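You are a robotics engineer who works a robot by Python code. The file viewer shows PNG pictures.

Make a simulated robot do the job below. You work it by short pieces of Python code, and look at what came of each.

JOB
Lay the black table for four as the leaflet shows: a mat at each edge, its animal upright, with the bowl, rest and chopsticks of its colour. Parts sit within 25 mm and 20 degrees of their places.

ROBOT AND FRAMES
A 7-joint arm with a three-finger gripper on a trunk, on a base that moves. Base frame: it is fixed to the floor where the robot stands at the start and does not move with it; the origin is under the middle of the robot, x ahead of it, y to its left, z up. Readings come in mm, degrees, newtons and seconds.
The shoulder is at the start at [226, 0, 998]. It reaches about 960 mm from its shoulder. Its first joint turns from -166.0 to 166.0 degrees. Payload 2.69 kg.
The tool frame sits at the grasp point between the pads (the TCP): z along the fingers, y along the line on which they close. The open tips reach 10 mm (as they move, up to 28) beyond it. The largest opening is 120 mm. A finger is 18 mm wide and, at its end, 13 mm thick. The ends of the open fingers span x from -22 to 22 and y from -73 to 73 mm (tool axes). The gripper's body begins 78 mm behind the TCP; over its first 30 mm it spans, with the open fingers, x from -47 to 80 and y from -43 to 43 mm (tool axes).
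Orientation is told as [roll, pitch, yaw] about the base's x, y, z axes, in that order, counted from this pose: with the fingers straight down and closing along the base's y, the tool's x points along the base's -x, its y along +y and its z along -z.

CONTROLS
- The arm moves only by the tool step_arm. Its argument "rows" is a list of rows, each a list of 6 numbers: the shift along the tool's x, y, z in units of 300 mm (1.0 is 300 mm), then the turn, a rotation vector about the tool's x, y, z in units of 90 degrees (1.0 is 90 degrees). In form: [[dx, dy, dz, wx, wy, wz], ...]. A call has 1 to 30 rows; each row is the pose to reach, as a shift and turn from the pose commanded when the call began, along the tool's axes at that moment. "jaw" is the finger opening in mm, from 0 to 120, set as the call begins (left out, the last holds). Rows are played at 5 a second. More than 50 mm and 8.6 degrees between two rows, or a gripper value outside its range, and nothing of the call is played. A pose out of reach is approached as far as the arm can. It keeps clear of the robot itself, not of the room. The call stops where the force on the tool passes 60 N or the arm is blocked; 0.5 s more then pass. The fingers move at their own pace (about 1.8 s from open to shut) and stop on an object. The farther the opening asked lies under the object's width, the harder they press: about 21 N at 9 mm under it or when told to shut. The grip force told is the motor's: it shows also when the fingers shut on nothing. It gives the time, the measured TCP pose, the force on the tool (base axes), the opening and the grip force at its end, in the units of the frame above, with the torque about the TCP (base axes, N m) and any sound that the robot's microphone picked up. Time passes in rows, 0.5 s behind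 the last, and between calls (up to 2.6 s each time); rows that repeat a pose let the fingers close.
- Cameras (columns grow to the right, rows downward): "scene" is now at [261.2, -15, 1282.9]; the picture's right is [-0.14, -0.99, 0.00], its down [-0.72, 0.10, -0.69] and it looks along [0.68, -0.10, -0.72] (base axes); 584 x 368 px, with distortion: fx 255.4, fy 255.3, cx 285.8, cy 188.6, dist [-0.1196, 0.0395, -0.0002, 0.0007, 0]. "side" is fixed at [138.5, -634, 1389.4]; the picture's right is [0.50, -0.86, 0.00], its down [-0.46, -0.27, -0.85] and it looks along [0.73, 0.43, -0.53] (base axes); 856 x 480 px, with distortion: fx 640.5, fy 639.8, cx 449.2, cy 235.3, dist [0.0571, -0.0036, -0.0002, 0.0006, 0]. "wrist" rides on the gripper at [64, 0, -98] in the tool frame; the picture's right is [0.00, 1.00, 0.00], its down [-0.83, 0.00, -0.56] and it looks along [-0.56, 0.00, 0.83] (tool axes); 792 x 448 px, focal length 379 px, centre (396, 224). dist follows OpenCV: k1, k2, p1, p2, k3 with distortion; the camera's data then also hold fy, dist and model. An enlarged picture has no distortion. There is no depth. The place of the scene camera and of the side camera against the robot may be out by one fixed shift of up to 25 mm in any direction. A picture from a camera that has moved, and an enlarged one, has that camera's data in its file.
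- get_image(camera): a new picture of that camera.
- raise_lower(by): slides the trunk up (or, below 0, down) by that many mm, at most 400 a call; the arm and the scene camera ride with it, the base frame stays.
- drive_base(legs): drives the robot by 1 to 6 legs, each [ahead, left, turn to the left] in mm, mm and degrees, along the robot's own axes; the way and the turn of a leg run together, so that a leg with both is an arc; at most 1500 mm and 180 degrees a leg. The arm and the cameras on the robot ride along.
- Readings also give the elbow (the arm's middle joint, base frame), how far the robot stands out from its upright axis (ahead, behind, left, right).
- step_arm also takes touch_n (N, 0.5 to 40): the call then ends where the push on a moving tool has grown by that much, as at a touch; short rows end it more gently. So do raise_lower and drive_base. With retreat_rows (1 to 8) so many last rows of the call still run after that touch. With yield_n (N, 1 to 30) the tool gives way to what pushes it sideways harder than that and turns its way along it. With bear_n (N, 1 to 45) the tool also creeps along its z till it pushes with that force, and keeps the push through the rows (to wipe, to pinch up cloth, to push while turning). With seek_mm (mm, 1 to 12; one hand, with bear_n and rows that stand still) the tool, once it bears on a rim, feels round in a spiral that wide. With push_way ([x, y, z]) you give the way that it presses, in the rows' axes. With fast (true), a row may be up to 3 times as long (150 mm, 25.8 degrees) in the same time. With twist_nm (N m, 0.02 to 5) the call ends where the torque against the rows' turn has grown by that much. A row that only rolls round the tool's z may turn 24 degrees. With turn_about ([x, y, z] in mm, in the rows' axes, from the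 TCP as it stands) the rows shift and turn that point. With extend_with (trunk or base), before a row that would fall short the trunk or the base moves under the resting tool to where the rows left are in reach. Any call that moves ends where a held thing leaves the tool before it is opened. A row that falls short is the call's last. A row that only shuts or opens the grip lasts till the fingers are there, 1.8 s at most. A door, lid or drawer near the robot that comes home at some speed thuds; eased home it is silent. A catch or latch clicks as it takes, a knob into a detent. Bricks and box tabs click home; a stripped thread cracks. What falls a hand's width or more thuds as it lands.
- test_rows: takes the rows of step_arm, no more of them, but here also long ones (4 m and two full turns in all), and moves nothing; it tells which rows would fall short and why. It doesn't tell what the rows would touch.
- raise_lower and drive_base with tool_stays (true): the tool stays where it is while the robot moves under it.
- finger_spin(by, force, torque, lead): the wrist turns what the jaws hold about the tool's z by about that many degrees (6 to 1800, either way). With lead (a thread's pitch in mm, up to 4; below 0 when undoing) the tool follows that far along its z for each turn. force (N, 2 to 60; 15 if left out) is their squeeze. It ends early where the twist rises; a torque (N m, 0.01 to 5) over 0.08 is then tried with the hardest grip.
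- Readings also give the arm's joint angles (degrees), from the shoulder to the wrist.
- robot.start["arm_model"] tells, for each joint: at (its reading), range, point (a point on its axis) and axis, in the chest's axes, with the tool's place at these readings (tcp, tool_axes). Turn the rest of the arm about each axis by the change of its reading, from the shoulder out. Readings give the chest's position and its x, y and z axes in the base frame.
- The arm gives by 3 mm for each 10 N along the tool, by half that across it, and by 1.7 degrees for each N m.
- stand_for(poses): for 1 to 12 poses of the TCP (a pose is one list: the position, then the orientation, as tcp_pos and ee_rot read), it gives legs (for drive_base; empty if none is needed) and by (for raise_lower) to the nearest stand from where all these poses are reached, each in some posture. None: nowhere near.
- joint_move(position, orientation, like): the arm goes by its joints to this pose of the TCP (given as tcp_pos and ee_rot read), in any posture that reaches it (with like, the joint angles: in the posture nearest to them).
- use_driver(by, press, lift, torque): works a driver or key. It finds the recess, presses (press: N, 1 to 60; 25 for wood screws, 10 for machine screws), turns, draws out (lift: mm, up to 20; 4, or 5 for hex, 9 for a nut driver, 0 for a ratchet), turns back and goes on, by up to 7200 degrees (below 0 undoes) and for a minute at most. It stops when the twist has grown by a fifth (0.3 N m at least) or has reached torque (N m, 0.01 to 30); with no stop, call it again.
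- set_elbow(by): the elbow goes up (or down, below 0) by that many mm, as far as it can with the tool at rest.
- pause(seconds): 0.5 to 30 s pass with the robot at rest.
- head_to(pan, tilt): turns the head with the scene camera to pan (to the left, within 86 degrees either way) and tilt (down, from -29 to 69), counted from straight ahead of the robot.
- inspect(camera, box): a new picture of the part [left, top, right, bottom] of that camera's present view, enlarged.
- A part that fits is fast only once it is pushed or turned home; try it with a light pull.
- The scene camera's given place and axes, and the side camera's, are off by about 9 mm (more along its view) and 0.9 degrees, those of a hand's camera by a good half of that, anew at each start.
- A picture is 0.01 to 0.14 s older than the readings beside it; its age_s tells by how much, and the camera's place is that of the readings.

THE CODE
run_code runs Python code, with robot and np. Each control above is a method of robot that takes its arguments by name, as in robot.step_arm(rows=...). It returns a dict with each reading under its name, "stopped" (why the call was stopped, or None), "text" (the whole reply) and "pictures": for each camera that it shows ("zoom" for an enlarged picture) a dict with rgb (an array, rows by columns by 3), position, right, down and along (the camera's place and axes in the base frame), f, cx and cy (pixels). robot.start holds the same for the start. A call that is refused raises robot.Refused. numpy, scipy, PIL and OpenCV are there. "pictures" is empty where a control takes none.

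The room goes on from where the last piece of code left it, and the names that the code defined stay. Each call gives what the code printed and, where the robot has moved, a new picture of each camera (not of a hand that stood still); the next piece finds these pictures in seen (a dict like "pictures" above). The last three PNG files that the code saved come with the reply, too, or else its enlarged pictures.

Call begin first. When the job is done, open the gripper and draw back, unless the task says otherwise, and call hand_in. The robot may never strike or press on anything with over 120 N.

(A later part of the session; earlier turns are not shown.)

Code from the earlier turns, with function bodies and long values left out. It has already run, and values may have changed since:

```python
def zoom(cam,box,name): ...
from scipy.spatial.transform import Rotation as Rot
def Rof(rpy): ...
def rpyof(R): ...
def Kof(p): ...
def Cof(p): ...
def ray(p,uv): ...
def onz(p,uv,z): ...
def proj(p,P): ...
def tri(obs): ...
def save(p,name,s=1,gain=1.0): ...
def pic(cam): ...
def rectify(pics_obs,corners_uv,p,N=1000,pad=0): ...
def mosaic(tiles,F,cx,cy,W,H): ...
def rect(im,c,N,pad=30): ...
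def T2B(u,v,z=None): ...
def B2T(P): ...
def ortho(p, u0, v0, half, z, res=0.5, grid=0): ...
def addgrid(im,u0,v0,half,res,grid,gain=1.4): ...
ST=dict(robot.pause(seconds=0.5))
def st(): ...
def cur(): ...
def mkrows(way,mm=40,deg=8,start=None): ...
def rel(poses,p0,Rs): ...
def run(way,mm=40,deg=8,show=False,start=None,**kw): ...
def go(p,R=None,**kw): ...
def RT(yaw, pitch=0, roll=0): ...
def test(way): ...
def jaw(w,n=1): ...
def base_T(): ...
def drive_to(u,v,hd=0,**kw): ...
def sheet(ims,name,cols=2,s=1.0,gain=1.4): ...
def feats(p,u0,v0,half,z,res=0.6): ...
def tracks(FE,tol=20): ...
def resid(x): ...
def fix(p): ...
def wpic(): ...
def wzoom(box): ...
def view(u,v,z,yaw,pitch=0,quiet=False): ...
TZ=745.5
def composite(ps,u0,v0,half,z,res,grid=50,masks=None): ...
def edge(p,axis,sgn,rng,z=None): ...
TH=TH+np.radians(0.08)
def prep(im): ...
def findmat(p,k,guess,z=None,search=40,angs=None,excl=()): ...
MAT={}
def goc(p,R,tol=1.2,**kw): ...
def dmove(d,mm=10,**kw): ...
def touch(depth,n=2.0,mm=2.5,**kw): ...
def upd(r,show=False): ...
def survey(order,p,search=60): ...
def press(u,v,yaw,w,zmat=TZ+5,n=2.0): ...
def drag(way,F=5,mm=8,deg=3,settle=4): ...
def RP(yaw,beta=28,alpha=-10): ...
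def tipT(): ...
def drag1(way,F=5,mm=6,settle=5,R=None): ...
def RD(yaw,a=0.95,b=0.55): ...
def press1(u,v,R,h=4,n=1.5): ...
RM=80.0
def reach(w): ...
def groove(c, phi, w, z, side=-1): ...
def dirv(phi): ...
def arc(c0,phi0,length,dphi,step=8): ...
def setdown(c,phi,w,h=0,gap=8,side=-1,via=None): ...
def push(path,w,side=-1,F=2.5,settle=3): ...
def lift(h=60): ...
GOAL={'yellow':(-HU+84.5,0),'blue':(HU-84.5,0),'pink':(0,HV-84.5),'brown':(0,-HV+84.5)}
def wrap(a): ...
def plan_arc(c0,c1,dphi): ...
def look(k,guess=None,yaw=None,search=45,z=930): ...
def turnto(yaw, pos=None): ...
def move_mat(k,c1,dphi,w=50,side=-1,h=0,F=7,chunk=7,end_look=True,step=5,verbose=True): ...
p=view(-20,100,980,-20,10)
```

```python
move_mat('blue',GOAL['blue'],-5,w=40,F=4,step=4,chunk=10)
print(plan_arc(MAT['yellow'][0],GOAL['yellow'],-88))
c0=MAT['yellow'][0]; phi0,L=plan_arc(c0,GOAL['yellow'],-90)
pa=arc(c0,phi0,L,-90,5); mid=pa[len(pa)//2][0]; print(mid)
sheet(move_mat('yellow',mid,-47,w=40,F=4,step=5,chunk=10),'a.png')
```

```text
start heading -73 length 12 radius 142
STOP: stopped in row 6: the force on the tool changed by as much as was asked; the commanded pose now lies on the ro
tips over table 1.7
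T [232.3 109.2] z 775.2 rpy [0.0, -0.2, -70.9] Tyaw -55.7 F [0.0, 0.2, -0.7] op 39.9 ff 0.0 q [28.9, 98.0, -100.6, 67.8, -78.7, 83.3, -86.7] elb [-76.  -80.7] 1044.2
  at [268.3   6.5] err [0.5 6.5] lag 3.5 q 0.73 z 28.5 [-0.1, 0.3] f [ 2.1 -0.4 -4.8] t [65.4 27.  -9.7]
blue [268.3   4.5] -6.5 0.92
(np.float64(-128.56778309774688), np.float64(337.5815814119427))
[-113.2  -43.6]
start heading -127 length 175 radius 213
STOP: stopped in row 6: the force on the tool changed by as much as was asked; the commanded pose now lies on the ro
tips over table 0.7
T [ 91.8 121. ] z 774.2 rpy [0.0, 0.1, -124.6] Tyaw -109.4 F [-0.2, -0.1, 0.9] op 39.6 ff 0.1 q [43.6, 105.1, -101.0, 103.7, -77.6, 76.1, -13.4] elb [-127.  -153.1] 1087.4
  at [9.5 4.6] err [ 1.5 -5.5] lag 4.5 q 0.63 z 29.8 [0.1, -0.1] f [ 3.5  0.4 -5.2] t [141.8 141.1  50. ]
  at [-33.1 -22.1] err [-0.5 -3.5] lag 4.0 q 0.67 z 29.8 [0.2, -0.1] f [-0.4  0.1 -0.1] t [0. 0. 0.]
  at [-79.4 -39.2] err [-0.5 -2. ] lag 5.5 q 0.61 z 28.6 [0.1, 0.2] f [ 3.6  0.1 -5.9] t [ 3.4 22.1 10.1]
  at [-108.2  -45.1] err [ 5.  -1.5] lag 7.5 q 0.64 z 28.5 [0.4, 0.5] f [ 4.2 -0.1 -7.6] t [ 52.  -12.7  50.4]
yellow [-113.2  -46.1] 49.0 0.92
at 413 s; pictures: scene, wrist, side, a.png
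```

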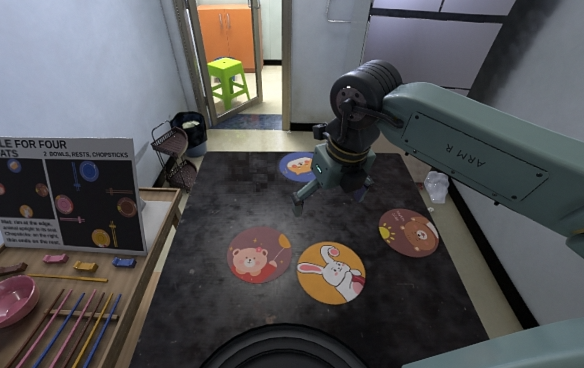

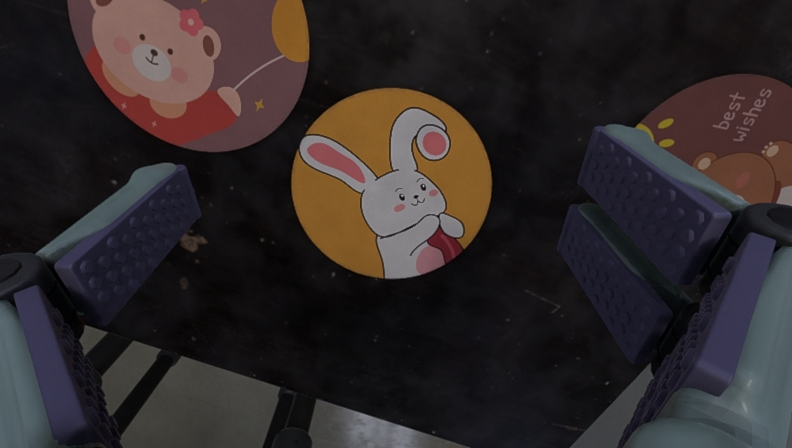

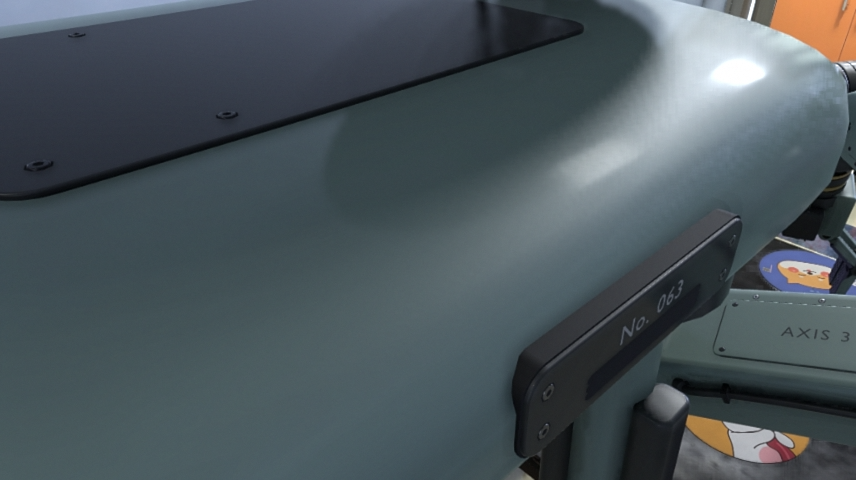

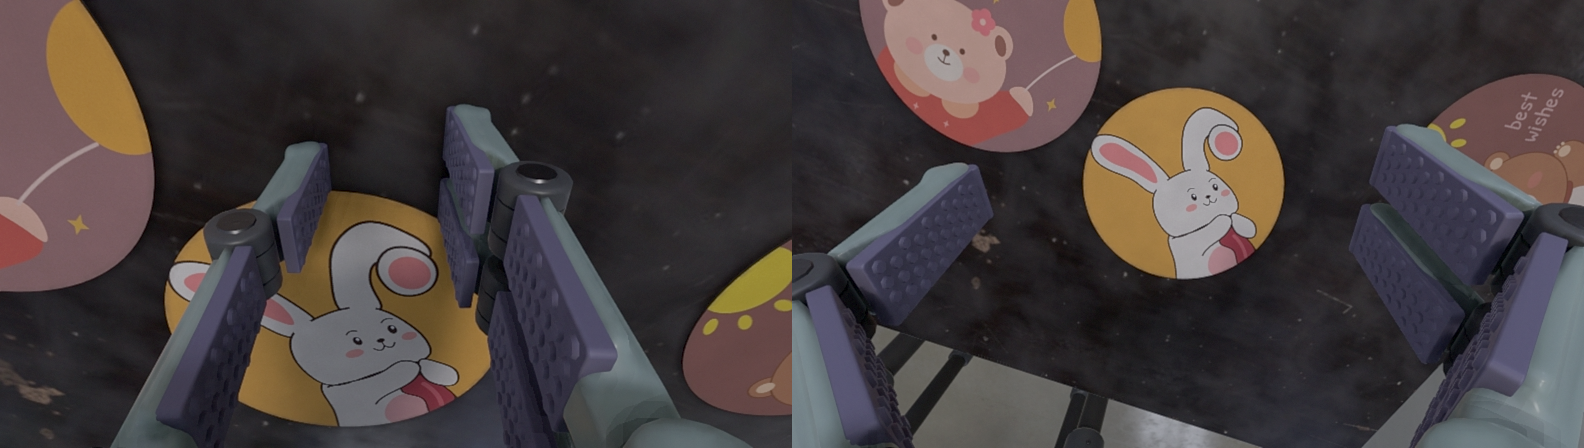

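```python
drive_to(-740,90,0)
look('yellow')
sheet(move_mat('yellow',GOAL['yellow'],-MAT['yellow'][1]-5,w=50,F=4,step=5,chunk=10),'a.png')
```

```text
base (array([-739.9,   86.2]), np.float64(0.120000000000001)) [637.0, 306.0, 306.0, 414.0]
yellow [-114.2  -45.1] 49.0 0.91
start heading 191 length 166 radius 176
STOP: stopped in row 7: the force on the tool changed by as much as was asked; the commanded pose now lies on the ro
tips over table 1.5
T [-16.5 -25.7] z 774.7 rpy [-0.2, 0.2, -169.8] Tyaw -154.6 F [0.2, 0.3, -0.3] op 49.3 ff 0.0 q [63.8, 99.4, -96.6, 101.9, -81.9, 81.4, 11.6] elb [-322.9 -215.6] 1057.3
  at [-150.1  -53. ] err [ 3. -5.] lag 3.5 q 0.64 z 29.7 [0.1, -0.1] f [ 1.6  1.2 -5.1] t [-64.3 -97.3 -70.1]
  at [-175.6  -50. ] err [ 25.5 -10.5] lag 12.0 q 0.63 z 29.9 [-0.1, 0.1] f [ 3.4  0.6 -6.9] t [-155.6  103.1  -70.5]
yellow [-174.6  -51. ] 32.0 0.92
at 431 s; pictures: scene, wrist, side, a.png
```

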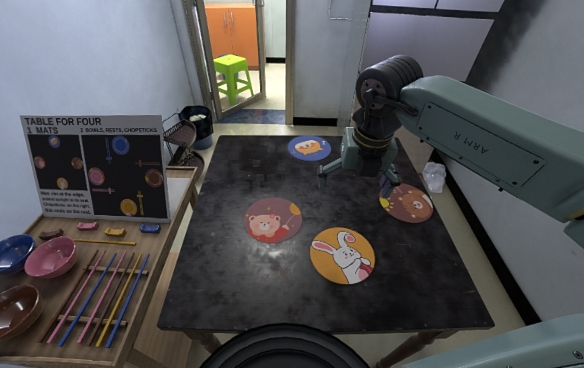

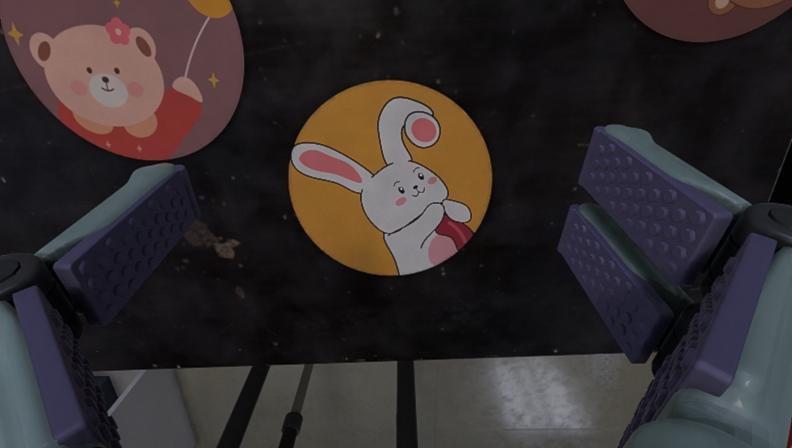

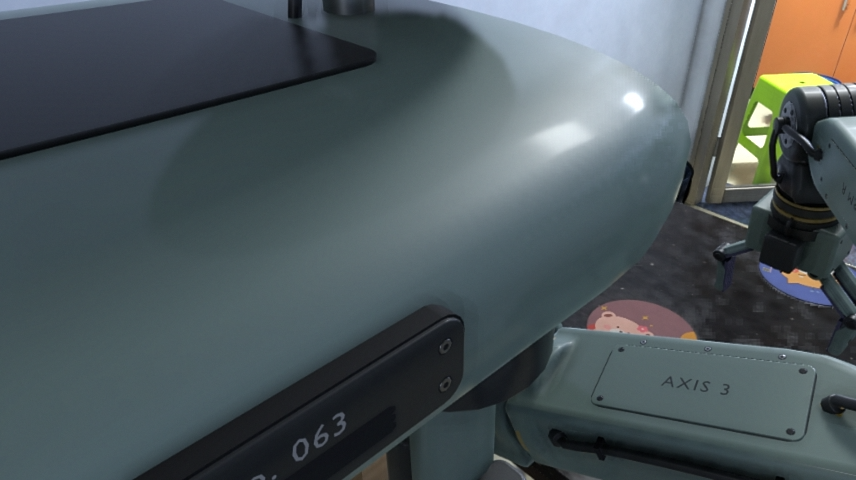

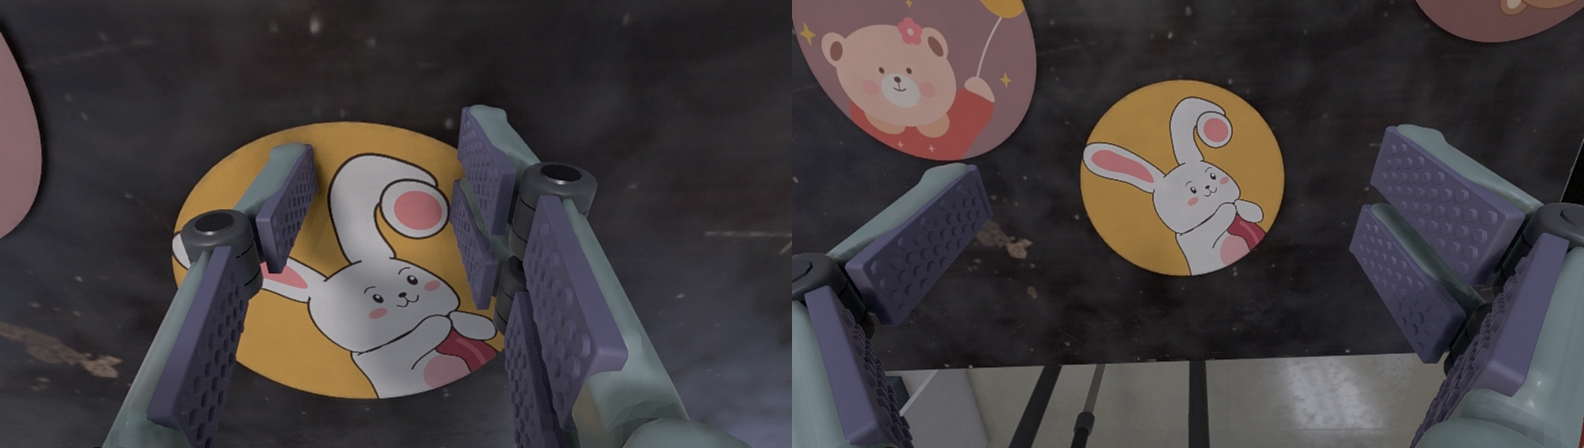

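```python
LEAN=3.0
def groove(c,phi,w,z,side=-1):
    L=np.hypot(13,w); h=np.sqrt(RM**2-L*L/4); n=np.array([side*w,-13.,0])/L
    M=np.array([side*15.5,0,reach(w)])
    dl=np.degrees(np.arctan2(13,w))
    yaw=phi+dl if side<0 else phi+180-dl
    R=RT(yaw); nb=R@n
    R=Rot.from_rotvec(np.cross([0,0,1.],nb)*np.radians(LEAN)).as_matrix()@R
    P=T2B(c[0],c[1],z-reach(w))-h*nb-R@M
    return P,R
P,R=groove((0,0),0,40,TZ+28); print(P[2]-TZ,(P+R@[-22,20,28])[2]-TZ,(P+R@[22,20,28])[2]-TZ,(P+R@[-9,-20,28])[2]-TZ)
def move_mat(k,c1,dphi,w=45,side=-1,h=0,F=3.5,chunk=10,end_look=True,step=5,verbose=True):
    c0,a0=MAT[k]; phi0,L=plan_arc(c0,c1,dphi)
    print('start heading %.0f length %.0f radius %.0f'%(phi0,L,L/max(1e-3,np.radians(abs(dphi)))))
    P,R=groove(c0-8*dirv(phi0),phi0,w,TZ+100,side); off=P[2]-(TZ+100)
    turnto(rpyof(R)[2]-np.degrees(TH),P)
    P,R=groove(c0-8*dirv(phi0),phi0,w,TZ+h+reach(w),side)
    go(P+[0,0,40],R,jaw=float(w))
    if abs(ST['opening']-w)>2: jaw(w)
    goc(P+[0,0,7],R); touch(16,1.8,mm=1.5)
    path=[(c0-4*dirv(phi0),phi0),(c0,phi0)]+arc(c0,phi0,L+1,dphi,step)
    z=ST['tcp_pos'][2]-off; last=groove(c0-8*dirv(phi0),phi0,w,z,side)
    def load():
        nonlocal last,z
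        for _ in range(4):
            f=ST['force'][2]
            if abs(f-F)<1.6: break
            dz=np.clip((F-f)*0.25,-1.0,1.5); z-=dz; nxt=(last[0]-[0,0,dz],last[1])
            run([nxt,nxt],start=last); last=nxt
    c=c0
    for i in range(0,len(path),chunk):
        load()
        seg=path[i:i+chunk]; way=[groove(cc,ph,w,z,side) for cc,ph in seg]
        r=run(way,mm=14,deg=6,start=last); last=way[-1]
        a=wpic(); ea=a0+seg[-1][1]-phi0
        cn,an,q=findmat(a,k,seg[-1][0],TZ+2.0,45,angs=np.arange(ea-40,ea+41,4))
        err=cn-seg[-1][0]; Rt=cur()[1]; f=Rt.T@ST['force']; t=Rt.T@ST['torque']
        if verbose: print('  at',cn,'err',err,'lag %.1f'%wrap(an-ea),'q',q,'z %.1f'%(ST['tcp_pos'][2]-TZ-off),'f',f,'t',t*1000)
        c=cn if q>0.35 else seg[-1][0]
        if r['stopped'] or np.linalg.norm(err)>12: break
    lift()
    b=look(k,c) if end_look else a
    return a,b
sheet(move_mat('yellow',GOAL['yellow'],-MAT['yellow'][1]-4,w=50),'a.png')
```

```text
28.733112772931122 0.0 2.190024205892655 0.0
start heading 169 length 108 radius 172
STOP: stopped in row 5: the force on the tool changed by as much as was asked; the commanded pose now lies on the ro
  at [-210.4  -41.3] err [ 2. -2.] lag 5.0 q 0.66 z 28.9 f [-0.7  0.3 -2.3] t [ 14.9 -62.3  10.1]
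  at [-251.8  -17.6] err [ 2.5 -4.5] lag 7.0 q 0.67 z 27.7 f [ 2.1  0.8 -2.5] t [-91.    1.1 -24.8]
  at [-266.2   -5. ] err [ 2.5 -5.5] lag 9.0 q 0.68 z 29.1 f [ 4.   0.7 -6.5] t [-154.8  -49.6  -59. ]
yellow [-266.7   -4.5] 5.0 0.91
at 447 s; pictures: scene, wrist, side, a.png
```

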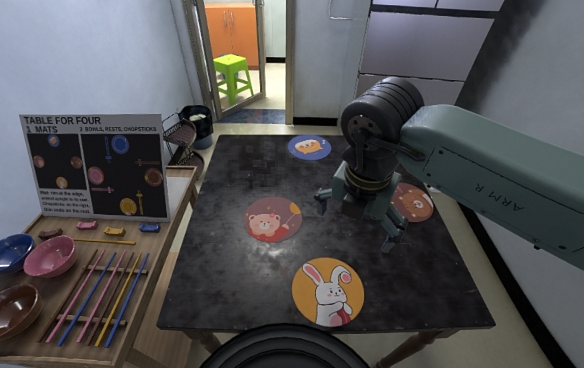

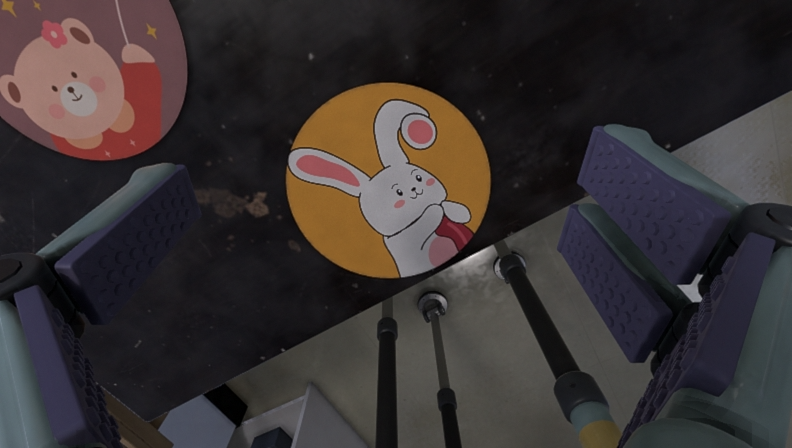

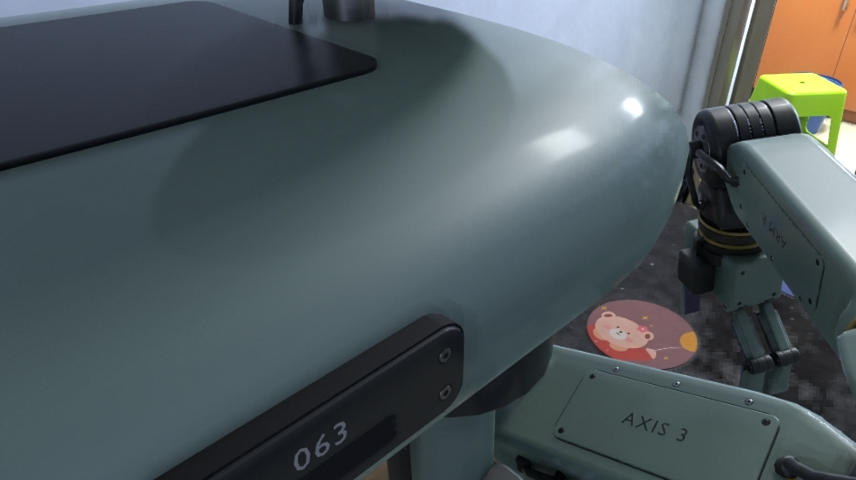

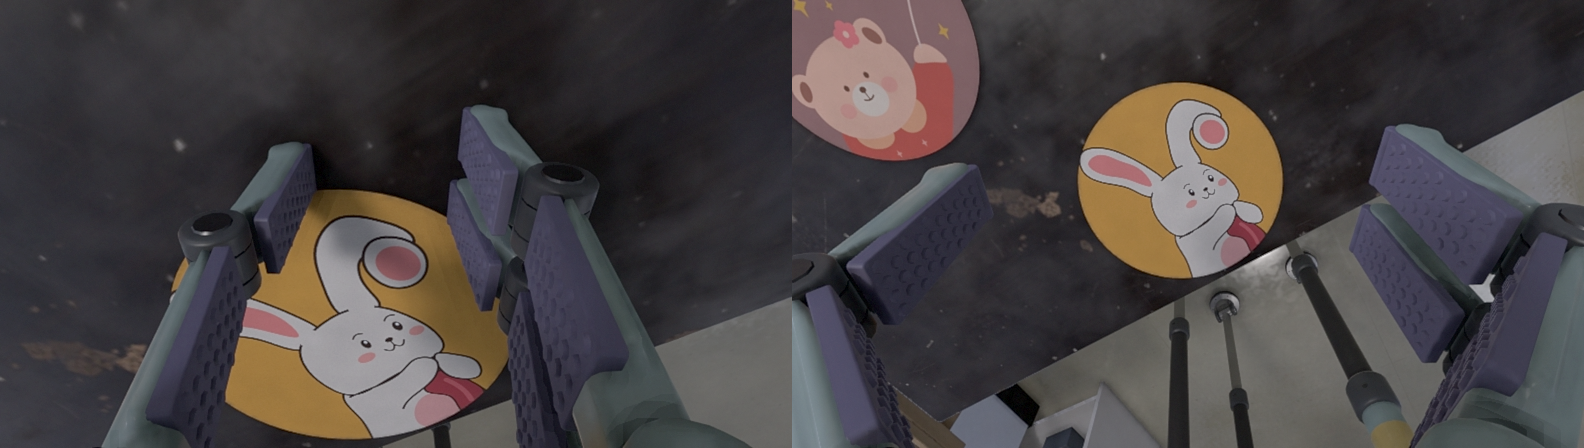

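```python
turnto(-90,T2B(-100,150,960))
turnto(20,T2B(-250,420,980))
p=view(-300,540,960,0,-25)
save(p,'a.png',1.5,1.5)
```

```text
T [-299.5  538.9] z 962.4 rpy [0.3, -24.8, -15.2] Tyaw 0.0 F [1.2, 0.6, -0.4] op 119.6 ff 0.0 q [-18.2, 116.5, -83.3, 105.1, -83.7, 102.8, -57.6] elb [-219.   222.9] 1163.9
at 456 s; pictures: scene, wrist, side, a.png
```

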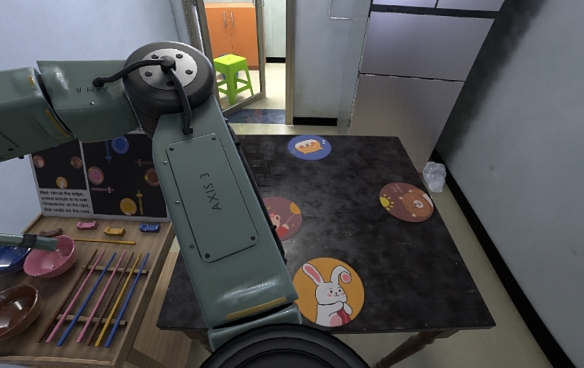

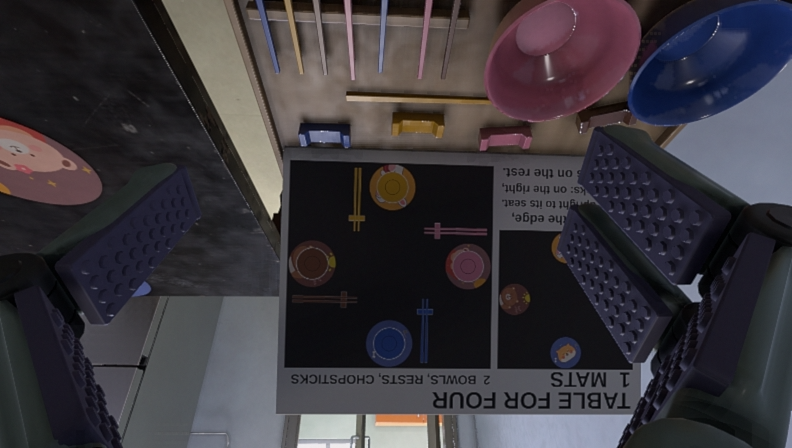

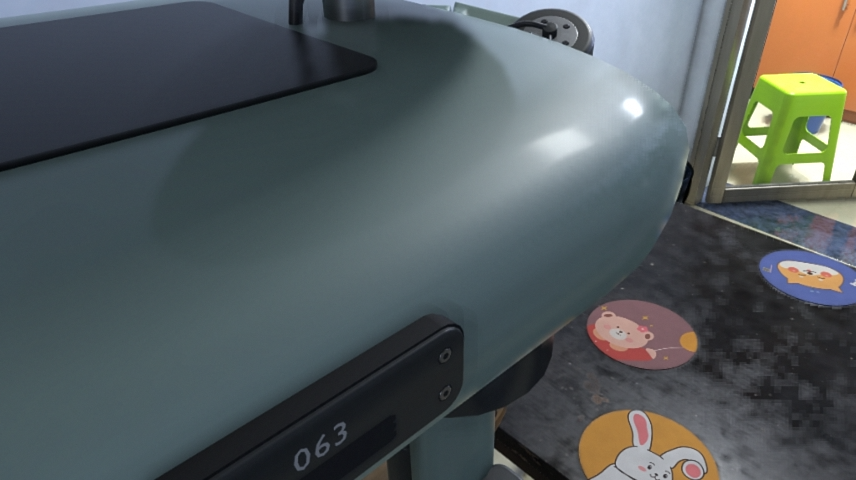

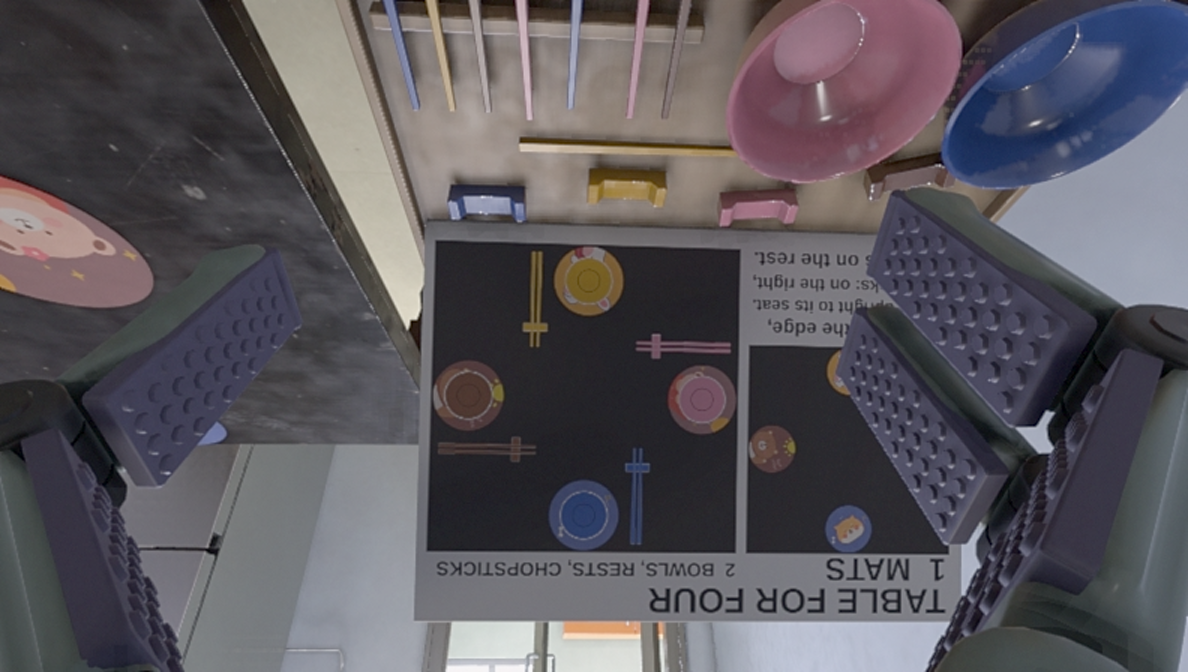

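```python
p=view(-300,680,960,0,-25)
z=wzoom([300,160,520,380]); save(z['rgb'][::-1,::-1].copy(),'a.png',1.5,1.7)
TV=[]
TV.append(view(-310,700,960,0,20))
TV.append(view(-310,520,960,0,20))
TV.append(view(-260,620,940,0,15))
TV.append(view(-330,600,960,-60,15))
sheet(TV,'b.png',2,1)
```

```text
T [-300.3  681. ] z 958.2 rpy [-0.4, -25.1, -15.2] Tyaw 0.0 F [0.5, 0.6, -0.6] op 119.6 ff 0.0 q [-42.0, 112.9, -94.7, 71.3, -90.3, 102.7, -70.2] elb [-288.1  336.7] 1135.2
T [-310.6  699.9] z 960.3 rpy [0.3, 20.3, -14.9] Tyaw 0.3 F [0.5, -0.1, 0.7] op 119.6 ff 0.0 q [-43.5, 102.1, -79.5, 42.1, -68.4, 105.8, -87.5] elb [-281.8  355.8] 1083.0
T [-311.3  520.5] z 961.4 rpy [-0.3, 19.7, -15.5] Tyaw -0.3 F [0.1, 0.1, -0.9] op 119.6 ff 0.1 q [-9.0, 101.1, -73.7, 93.3, -58.3, 99.4, -70.0] elb [-170.8  176.3] 1080.0
T [-258.2  622.2] z 939.2 rpy [0.0, 15.3, -15.2] Tyaw 0.0 F [0.2, 0.3, -0.6] op 119.6 ff 0.1 q [-25.1, 101.8, -80.7, 66.7, -67.1, 101.7, -83.0] elb [-210.7  267.8] 1080.2
T [-330.8  598.3] z 959.9 rpy [-0.1, 14.8, -75.2] Tyaw -60.0 F [0.3, -0.6, 0.5] op 119.6 ff 0.1 q [-14.0, 109.9, -80.1, 95.5, -67.1, 82.5, -7.4] elb [-195.4  206.9] 1125.9
at 466 s; pictures: scene, wrist, side, a.png, b.png
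```

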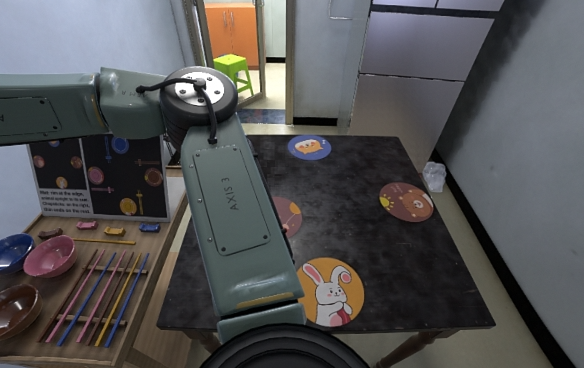

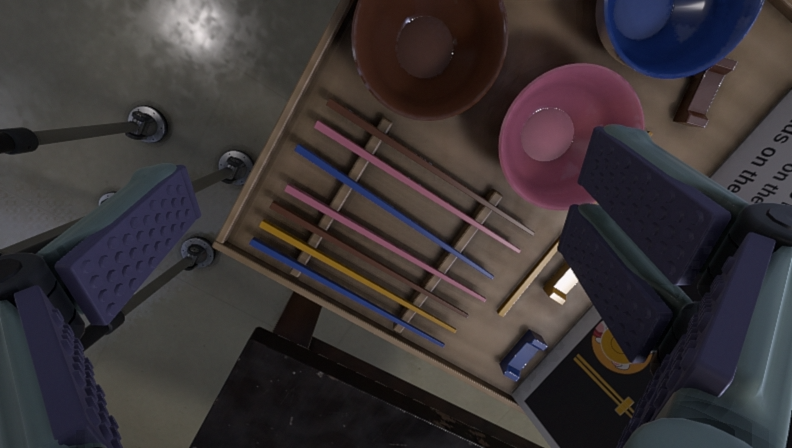

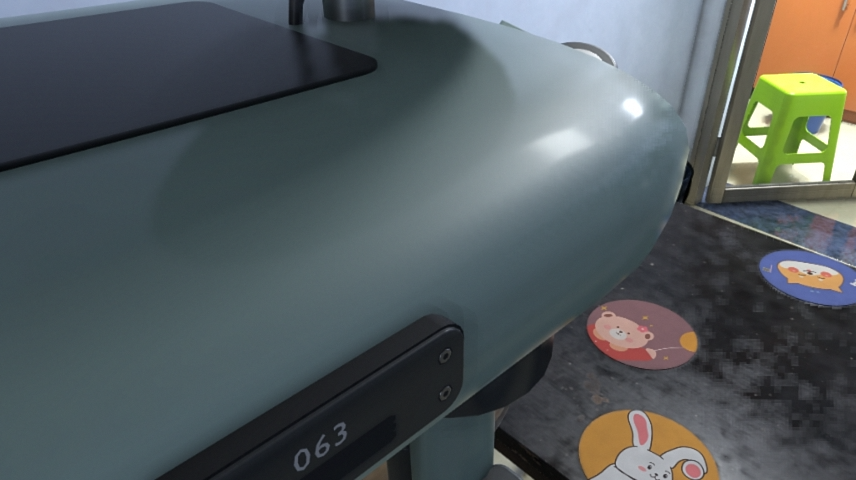

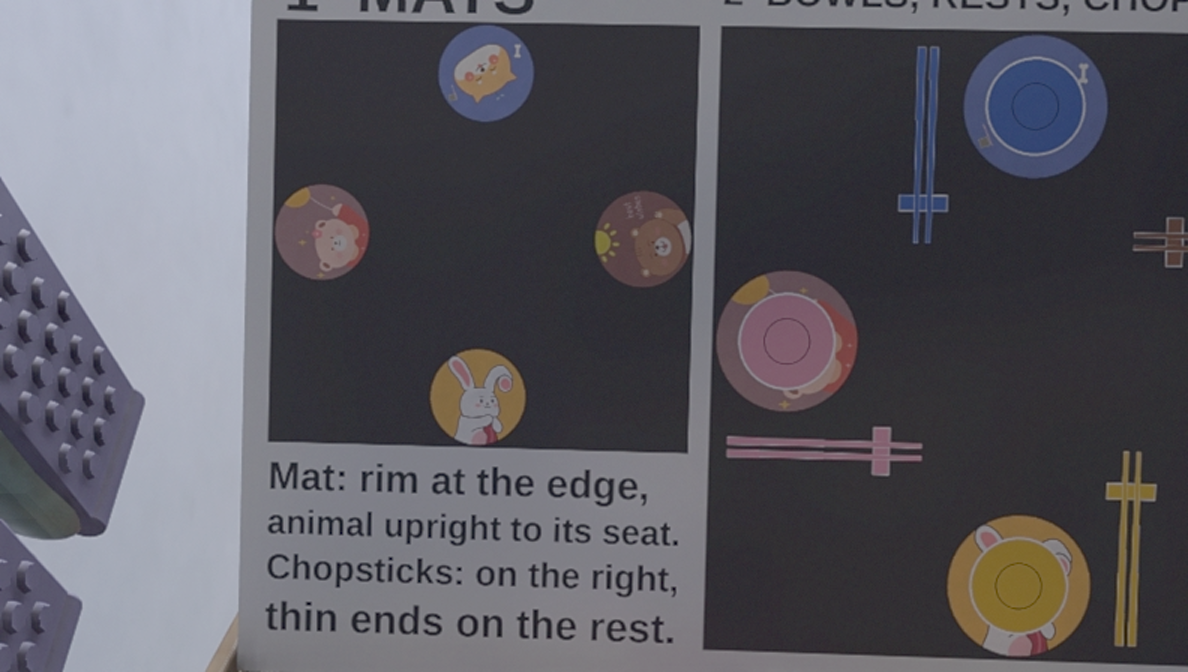

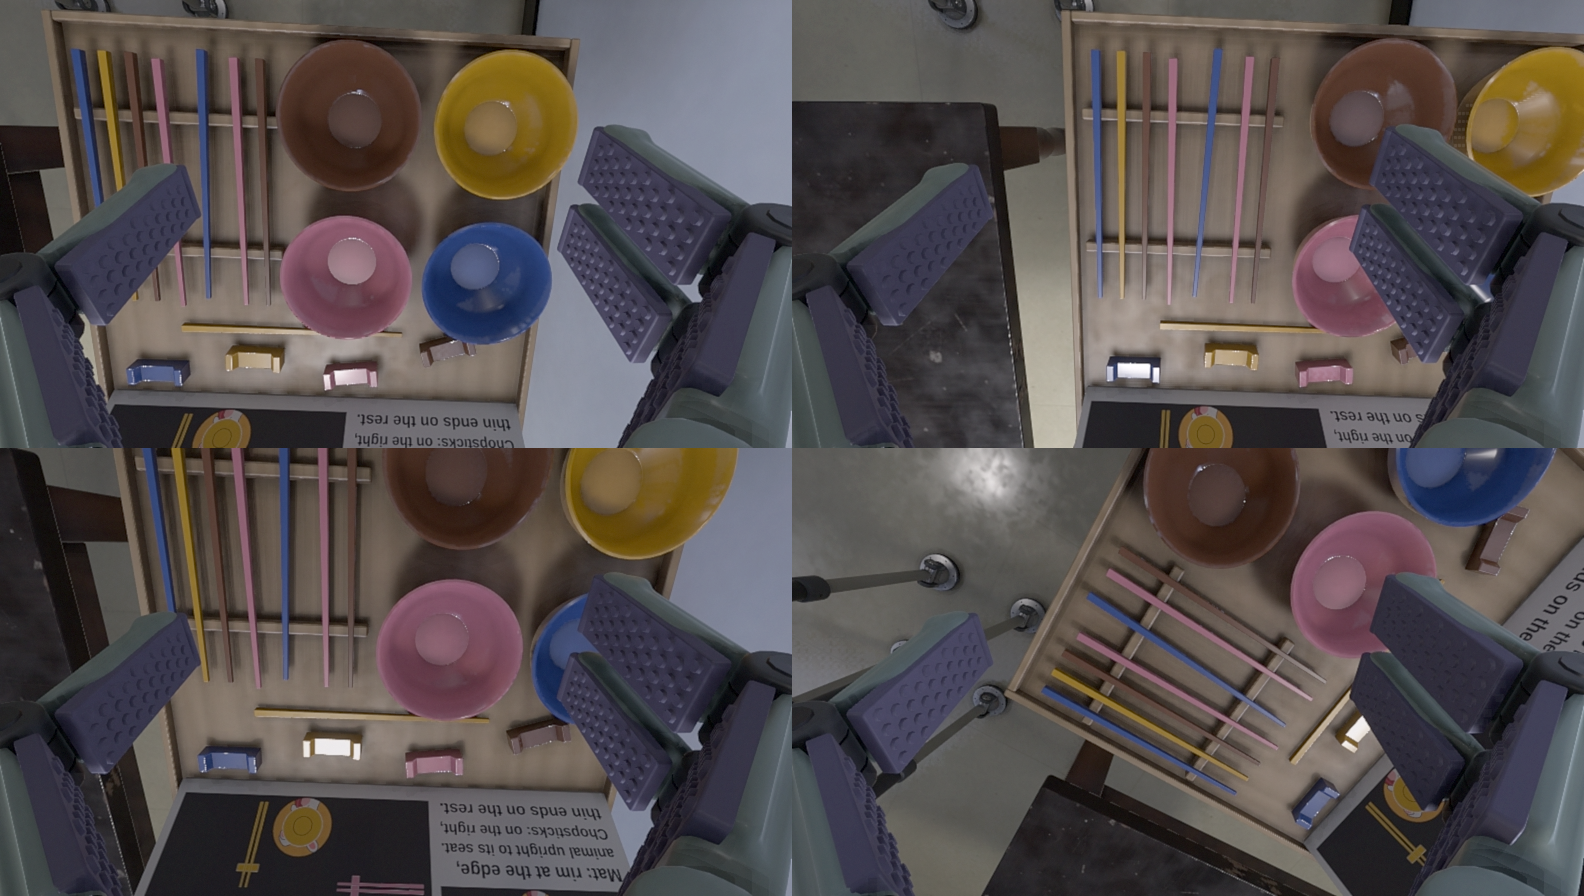

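```python
turnto(-60,T2B(-200,300,980))
look('pink')
sheet(move_mat('pink',(50,-20),50,w=45),'a.png')
```

```text
pink [-64.5 124.5] -97.5 0.91
start heading -77 length 190 radius 218
STOP: stopped in row 6: the force on the tool changed by as much as was asked; the commanded pose now lies on the ro
  at [-50.   90.3] err [2. 3.] lag -0.5 q 0.57 z 29.3 f [ 0.7  0.2 -2.7] t [-104.1  -58.9  -17. ]
  at [-28.  66.] err [-0.5 21. ] lag 0.5 q 0.52 z 31.3 f [ 3.2  2.7 -6.7] t [-169.8  -31.  -128.9]
pink [-28.  67.] -74.0 0.9
at 484 s; pictures: scene, wrist, side, a.png
```

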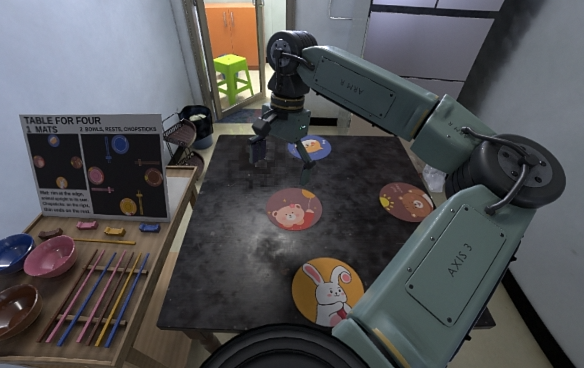

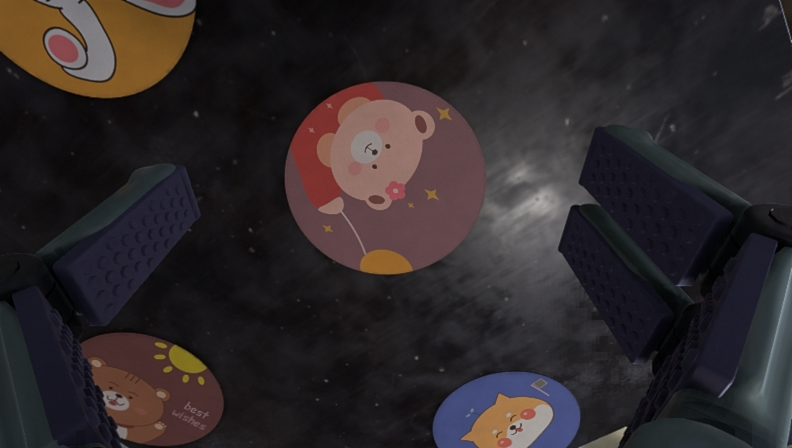

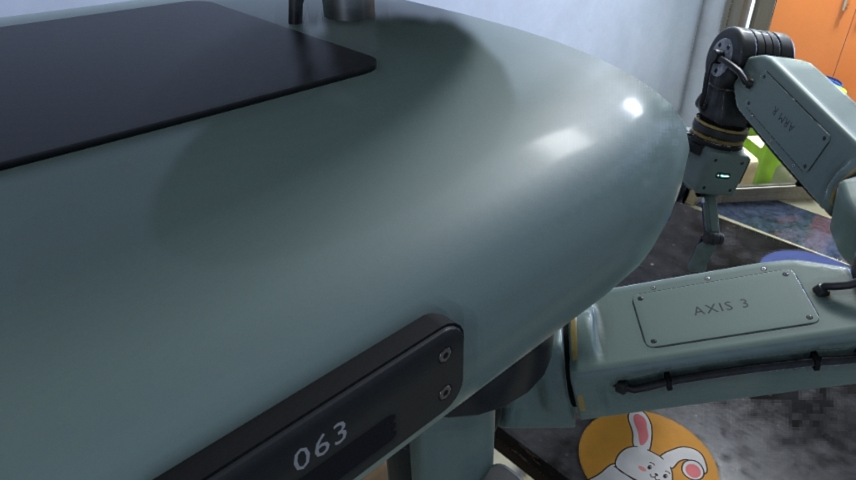

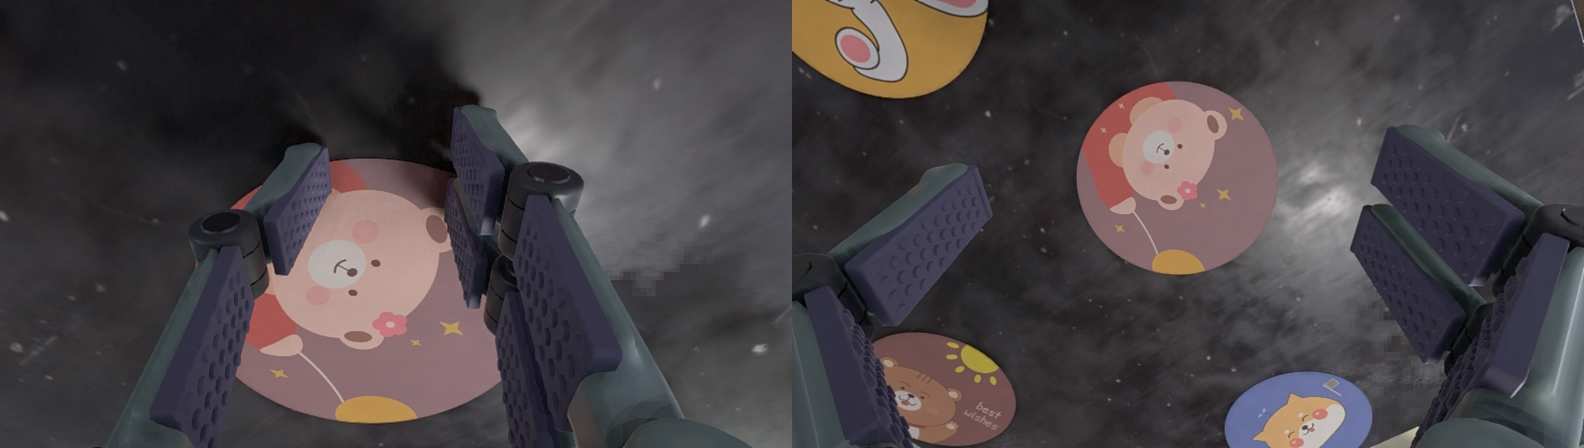

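```python
move_mat('pink',(20,10),22,w=45,F=3)
c,a=MAT['pink']; D=np.linalg.norm(c-GOAL['pink'])
sheet(move_mat('pink',GOAL['pink'],min(-a+3,0.27*D),w=45,F=3),'a.png')
```

```text
start heading -61 length 75 radius 195
STOP: stopped in row 6: the force on the tool changed by as much as was asked; the commanded pose now lies on the ro
  at [-5.  45.8] err [ 1.5 10. ] lag 3.0 q 0.57 z 29.5 f [ 2.   1.4 -4.6] t [ 30.9  12.8 -38.5]
  at [-4.9 45.7] err [-25.5  36.5] lag -8.0 q 0.51 z 30.3 f [ 2.4  1.1 -4.3] t [-82.1 -23.9 -14. ]
pink [-3.9 44.7] -59.5 0.88
start heading 59 length 236 radius 223
STOP: stopped in row 7: the force on the tool changed by as much as was asked; the commanded pose now lies on the ro
  at [13.7 79.2] err [ 0. -1.] lag -3.5 q 0.6 z 29.0 f [ 3.7  0.9 -4.5] t [-27.8  41.9  19.2]
  at [ 27.4 126.4] err [ 1.  -1.5] lag -4.0 q 0.56 z 29.2 f [ 1.5  0.9 -3.3] t [-37.2  16.  -21.6]
  at [ 29.3 176.2] err [ 1. -1.] lag -5.5 q 0.6 z 29.5 f [ 1.4  1.  -1.9] t [ 4.7 29.9 50.8]
  at [ 13.4 217.3] err [-6.  -8.5] lag 0.0 q 0.49 z 29.8 f [ 2.2  2.2 -4.1] t [-121.7   -7.1  -36.5]
  at [ -8.  284.2] err [-8. 13.] lag 24.5 q 0.13 z 29.9 f [ 3.2  2.2 -4.9] t [-77.9 -22.7 -24.7]
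pink [ 12.5 226.2] -4.5 0.11
at 533 s; pictures: scene, wrist, side, a.png
```

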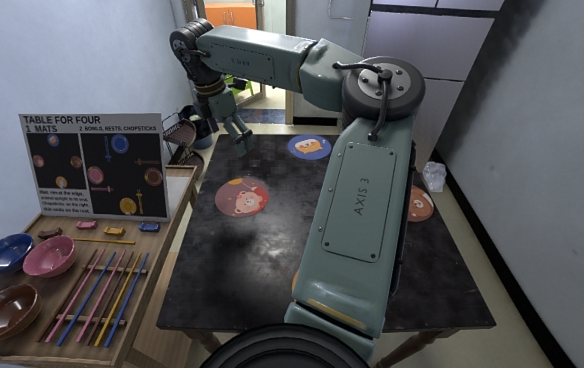

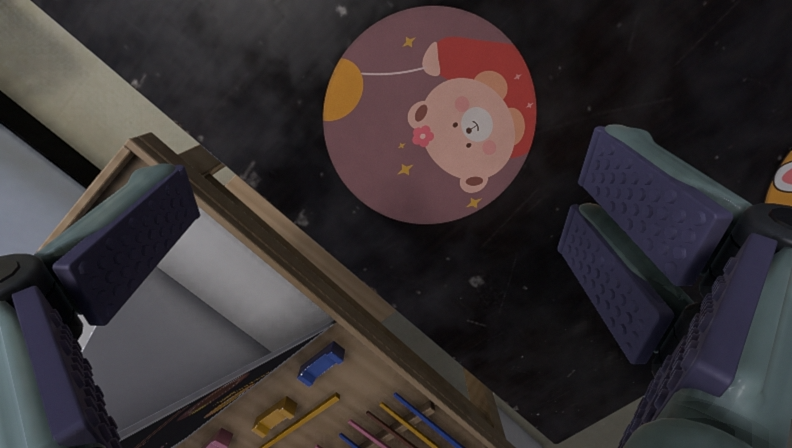

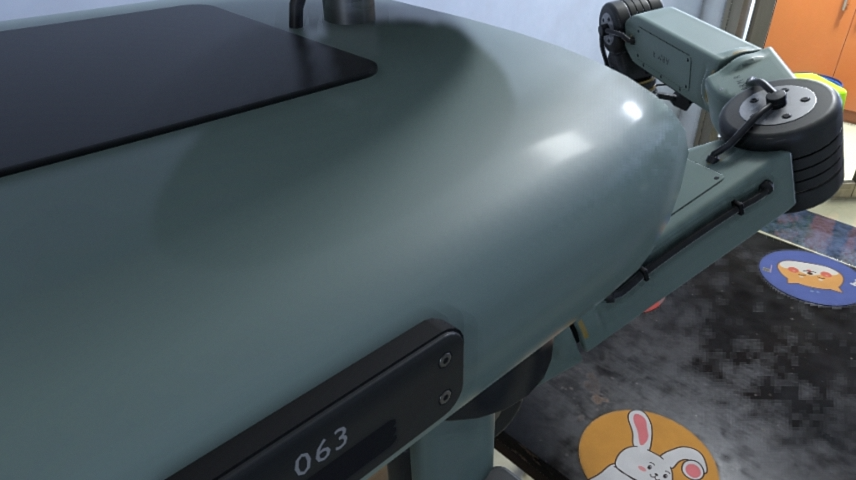

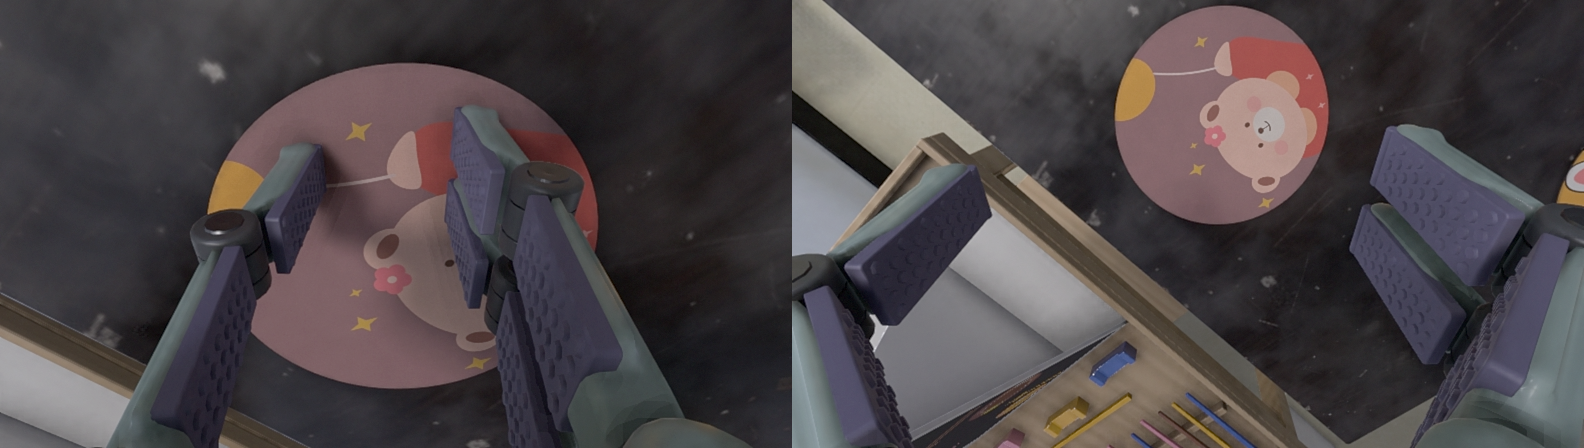

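```python
look('pink',(13,215))
for i in range(3):
    c,a=MAT['pink']; D=np.linalg.norm(c-GOAL['pink'])
    if D<5: break
    ims=move_mat('pink',GOAL['pink'],float(np.clip(-a,-0.3*D,0.3*D)),w=45,F=3,chunk=7)
sheet(ims,'a.png')
```

```text
pink [ 14. 219.] -11.5 0.93
start heading 100 length 53 radius 265
STOP: stopped in row 6: the force on the tool changed by as much as was asked; the commanded pose now lies on the ro
  at [  7.3 241.6] err [-1.5 -1.5] lag -0.5 q 0.56 z 29.4 f [ 1.3  0.7 -2.6] t [ 13.3  -6.7 -19.5]
  at [ -0.8 269.7] err [-0.5 -1.5] lag 0.0 q 0.59 z 29.6 f [ 1.  -0.1 -0.6] t [-44.7  35.6 -41.7]
pink [ -0.8 269.7] -0.5 0.94
at 548 s; pictures: scene, wrist, side, a.png
```

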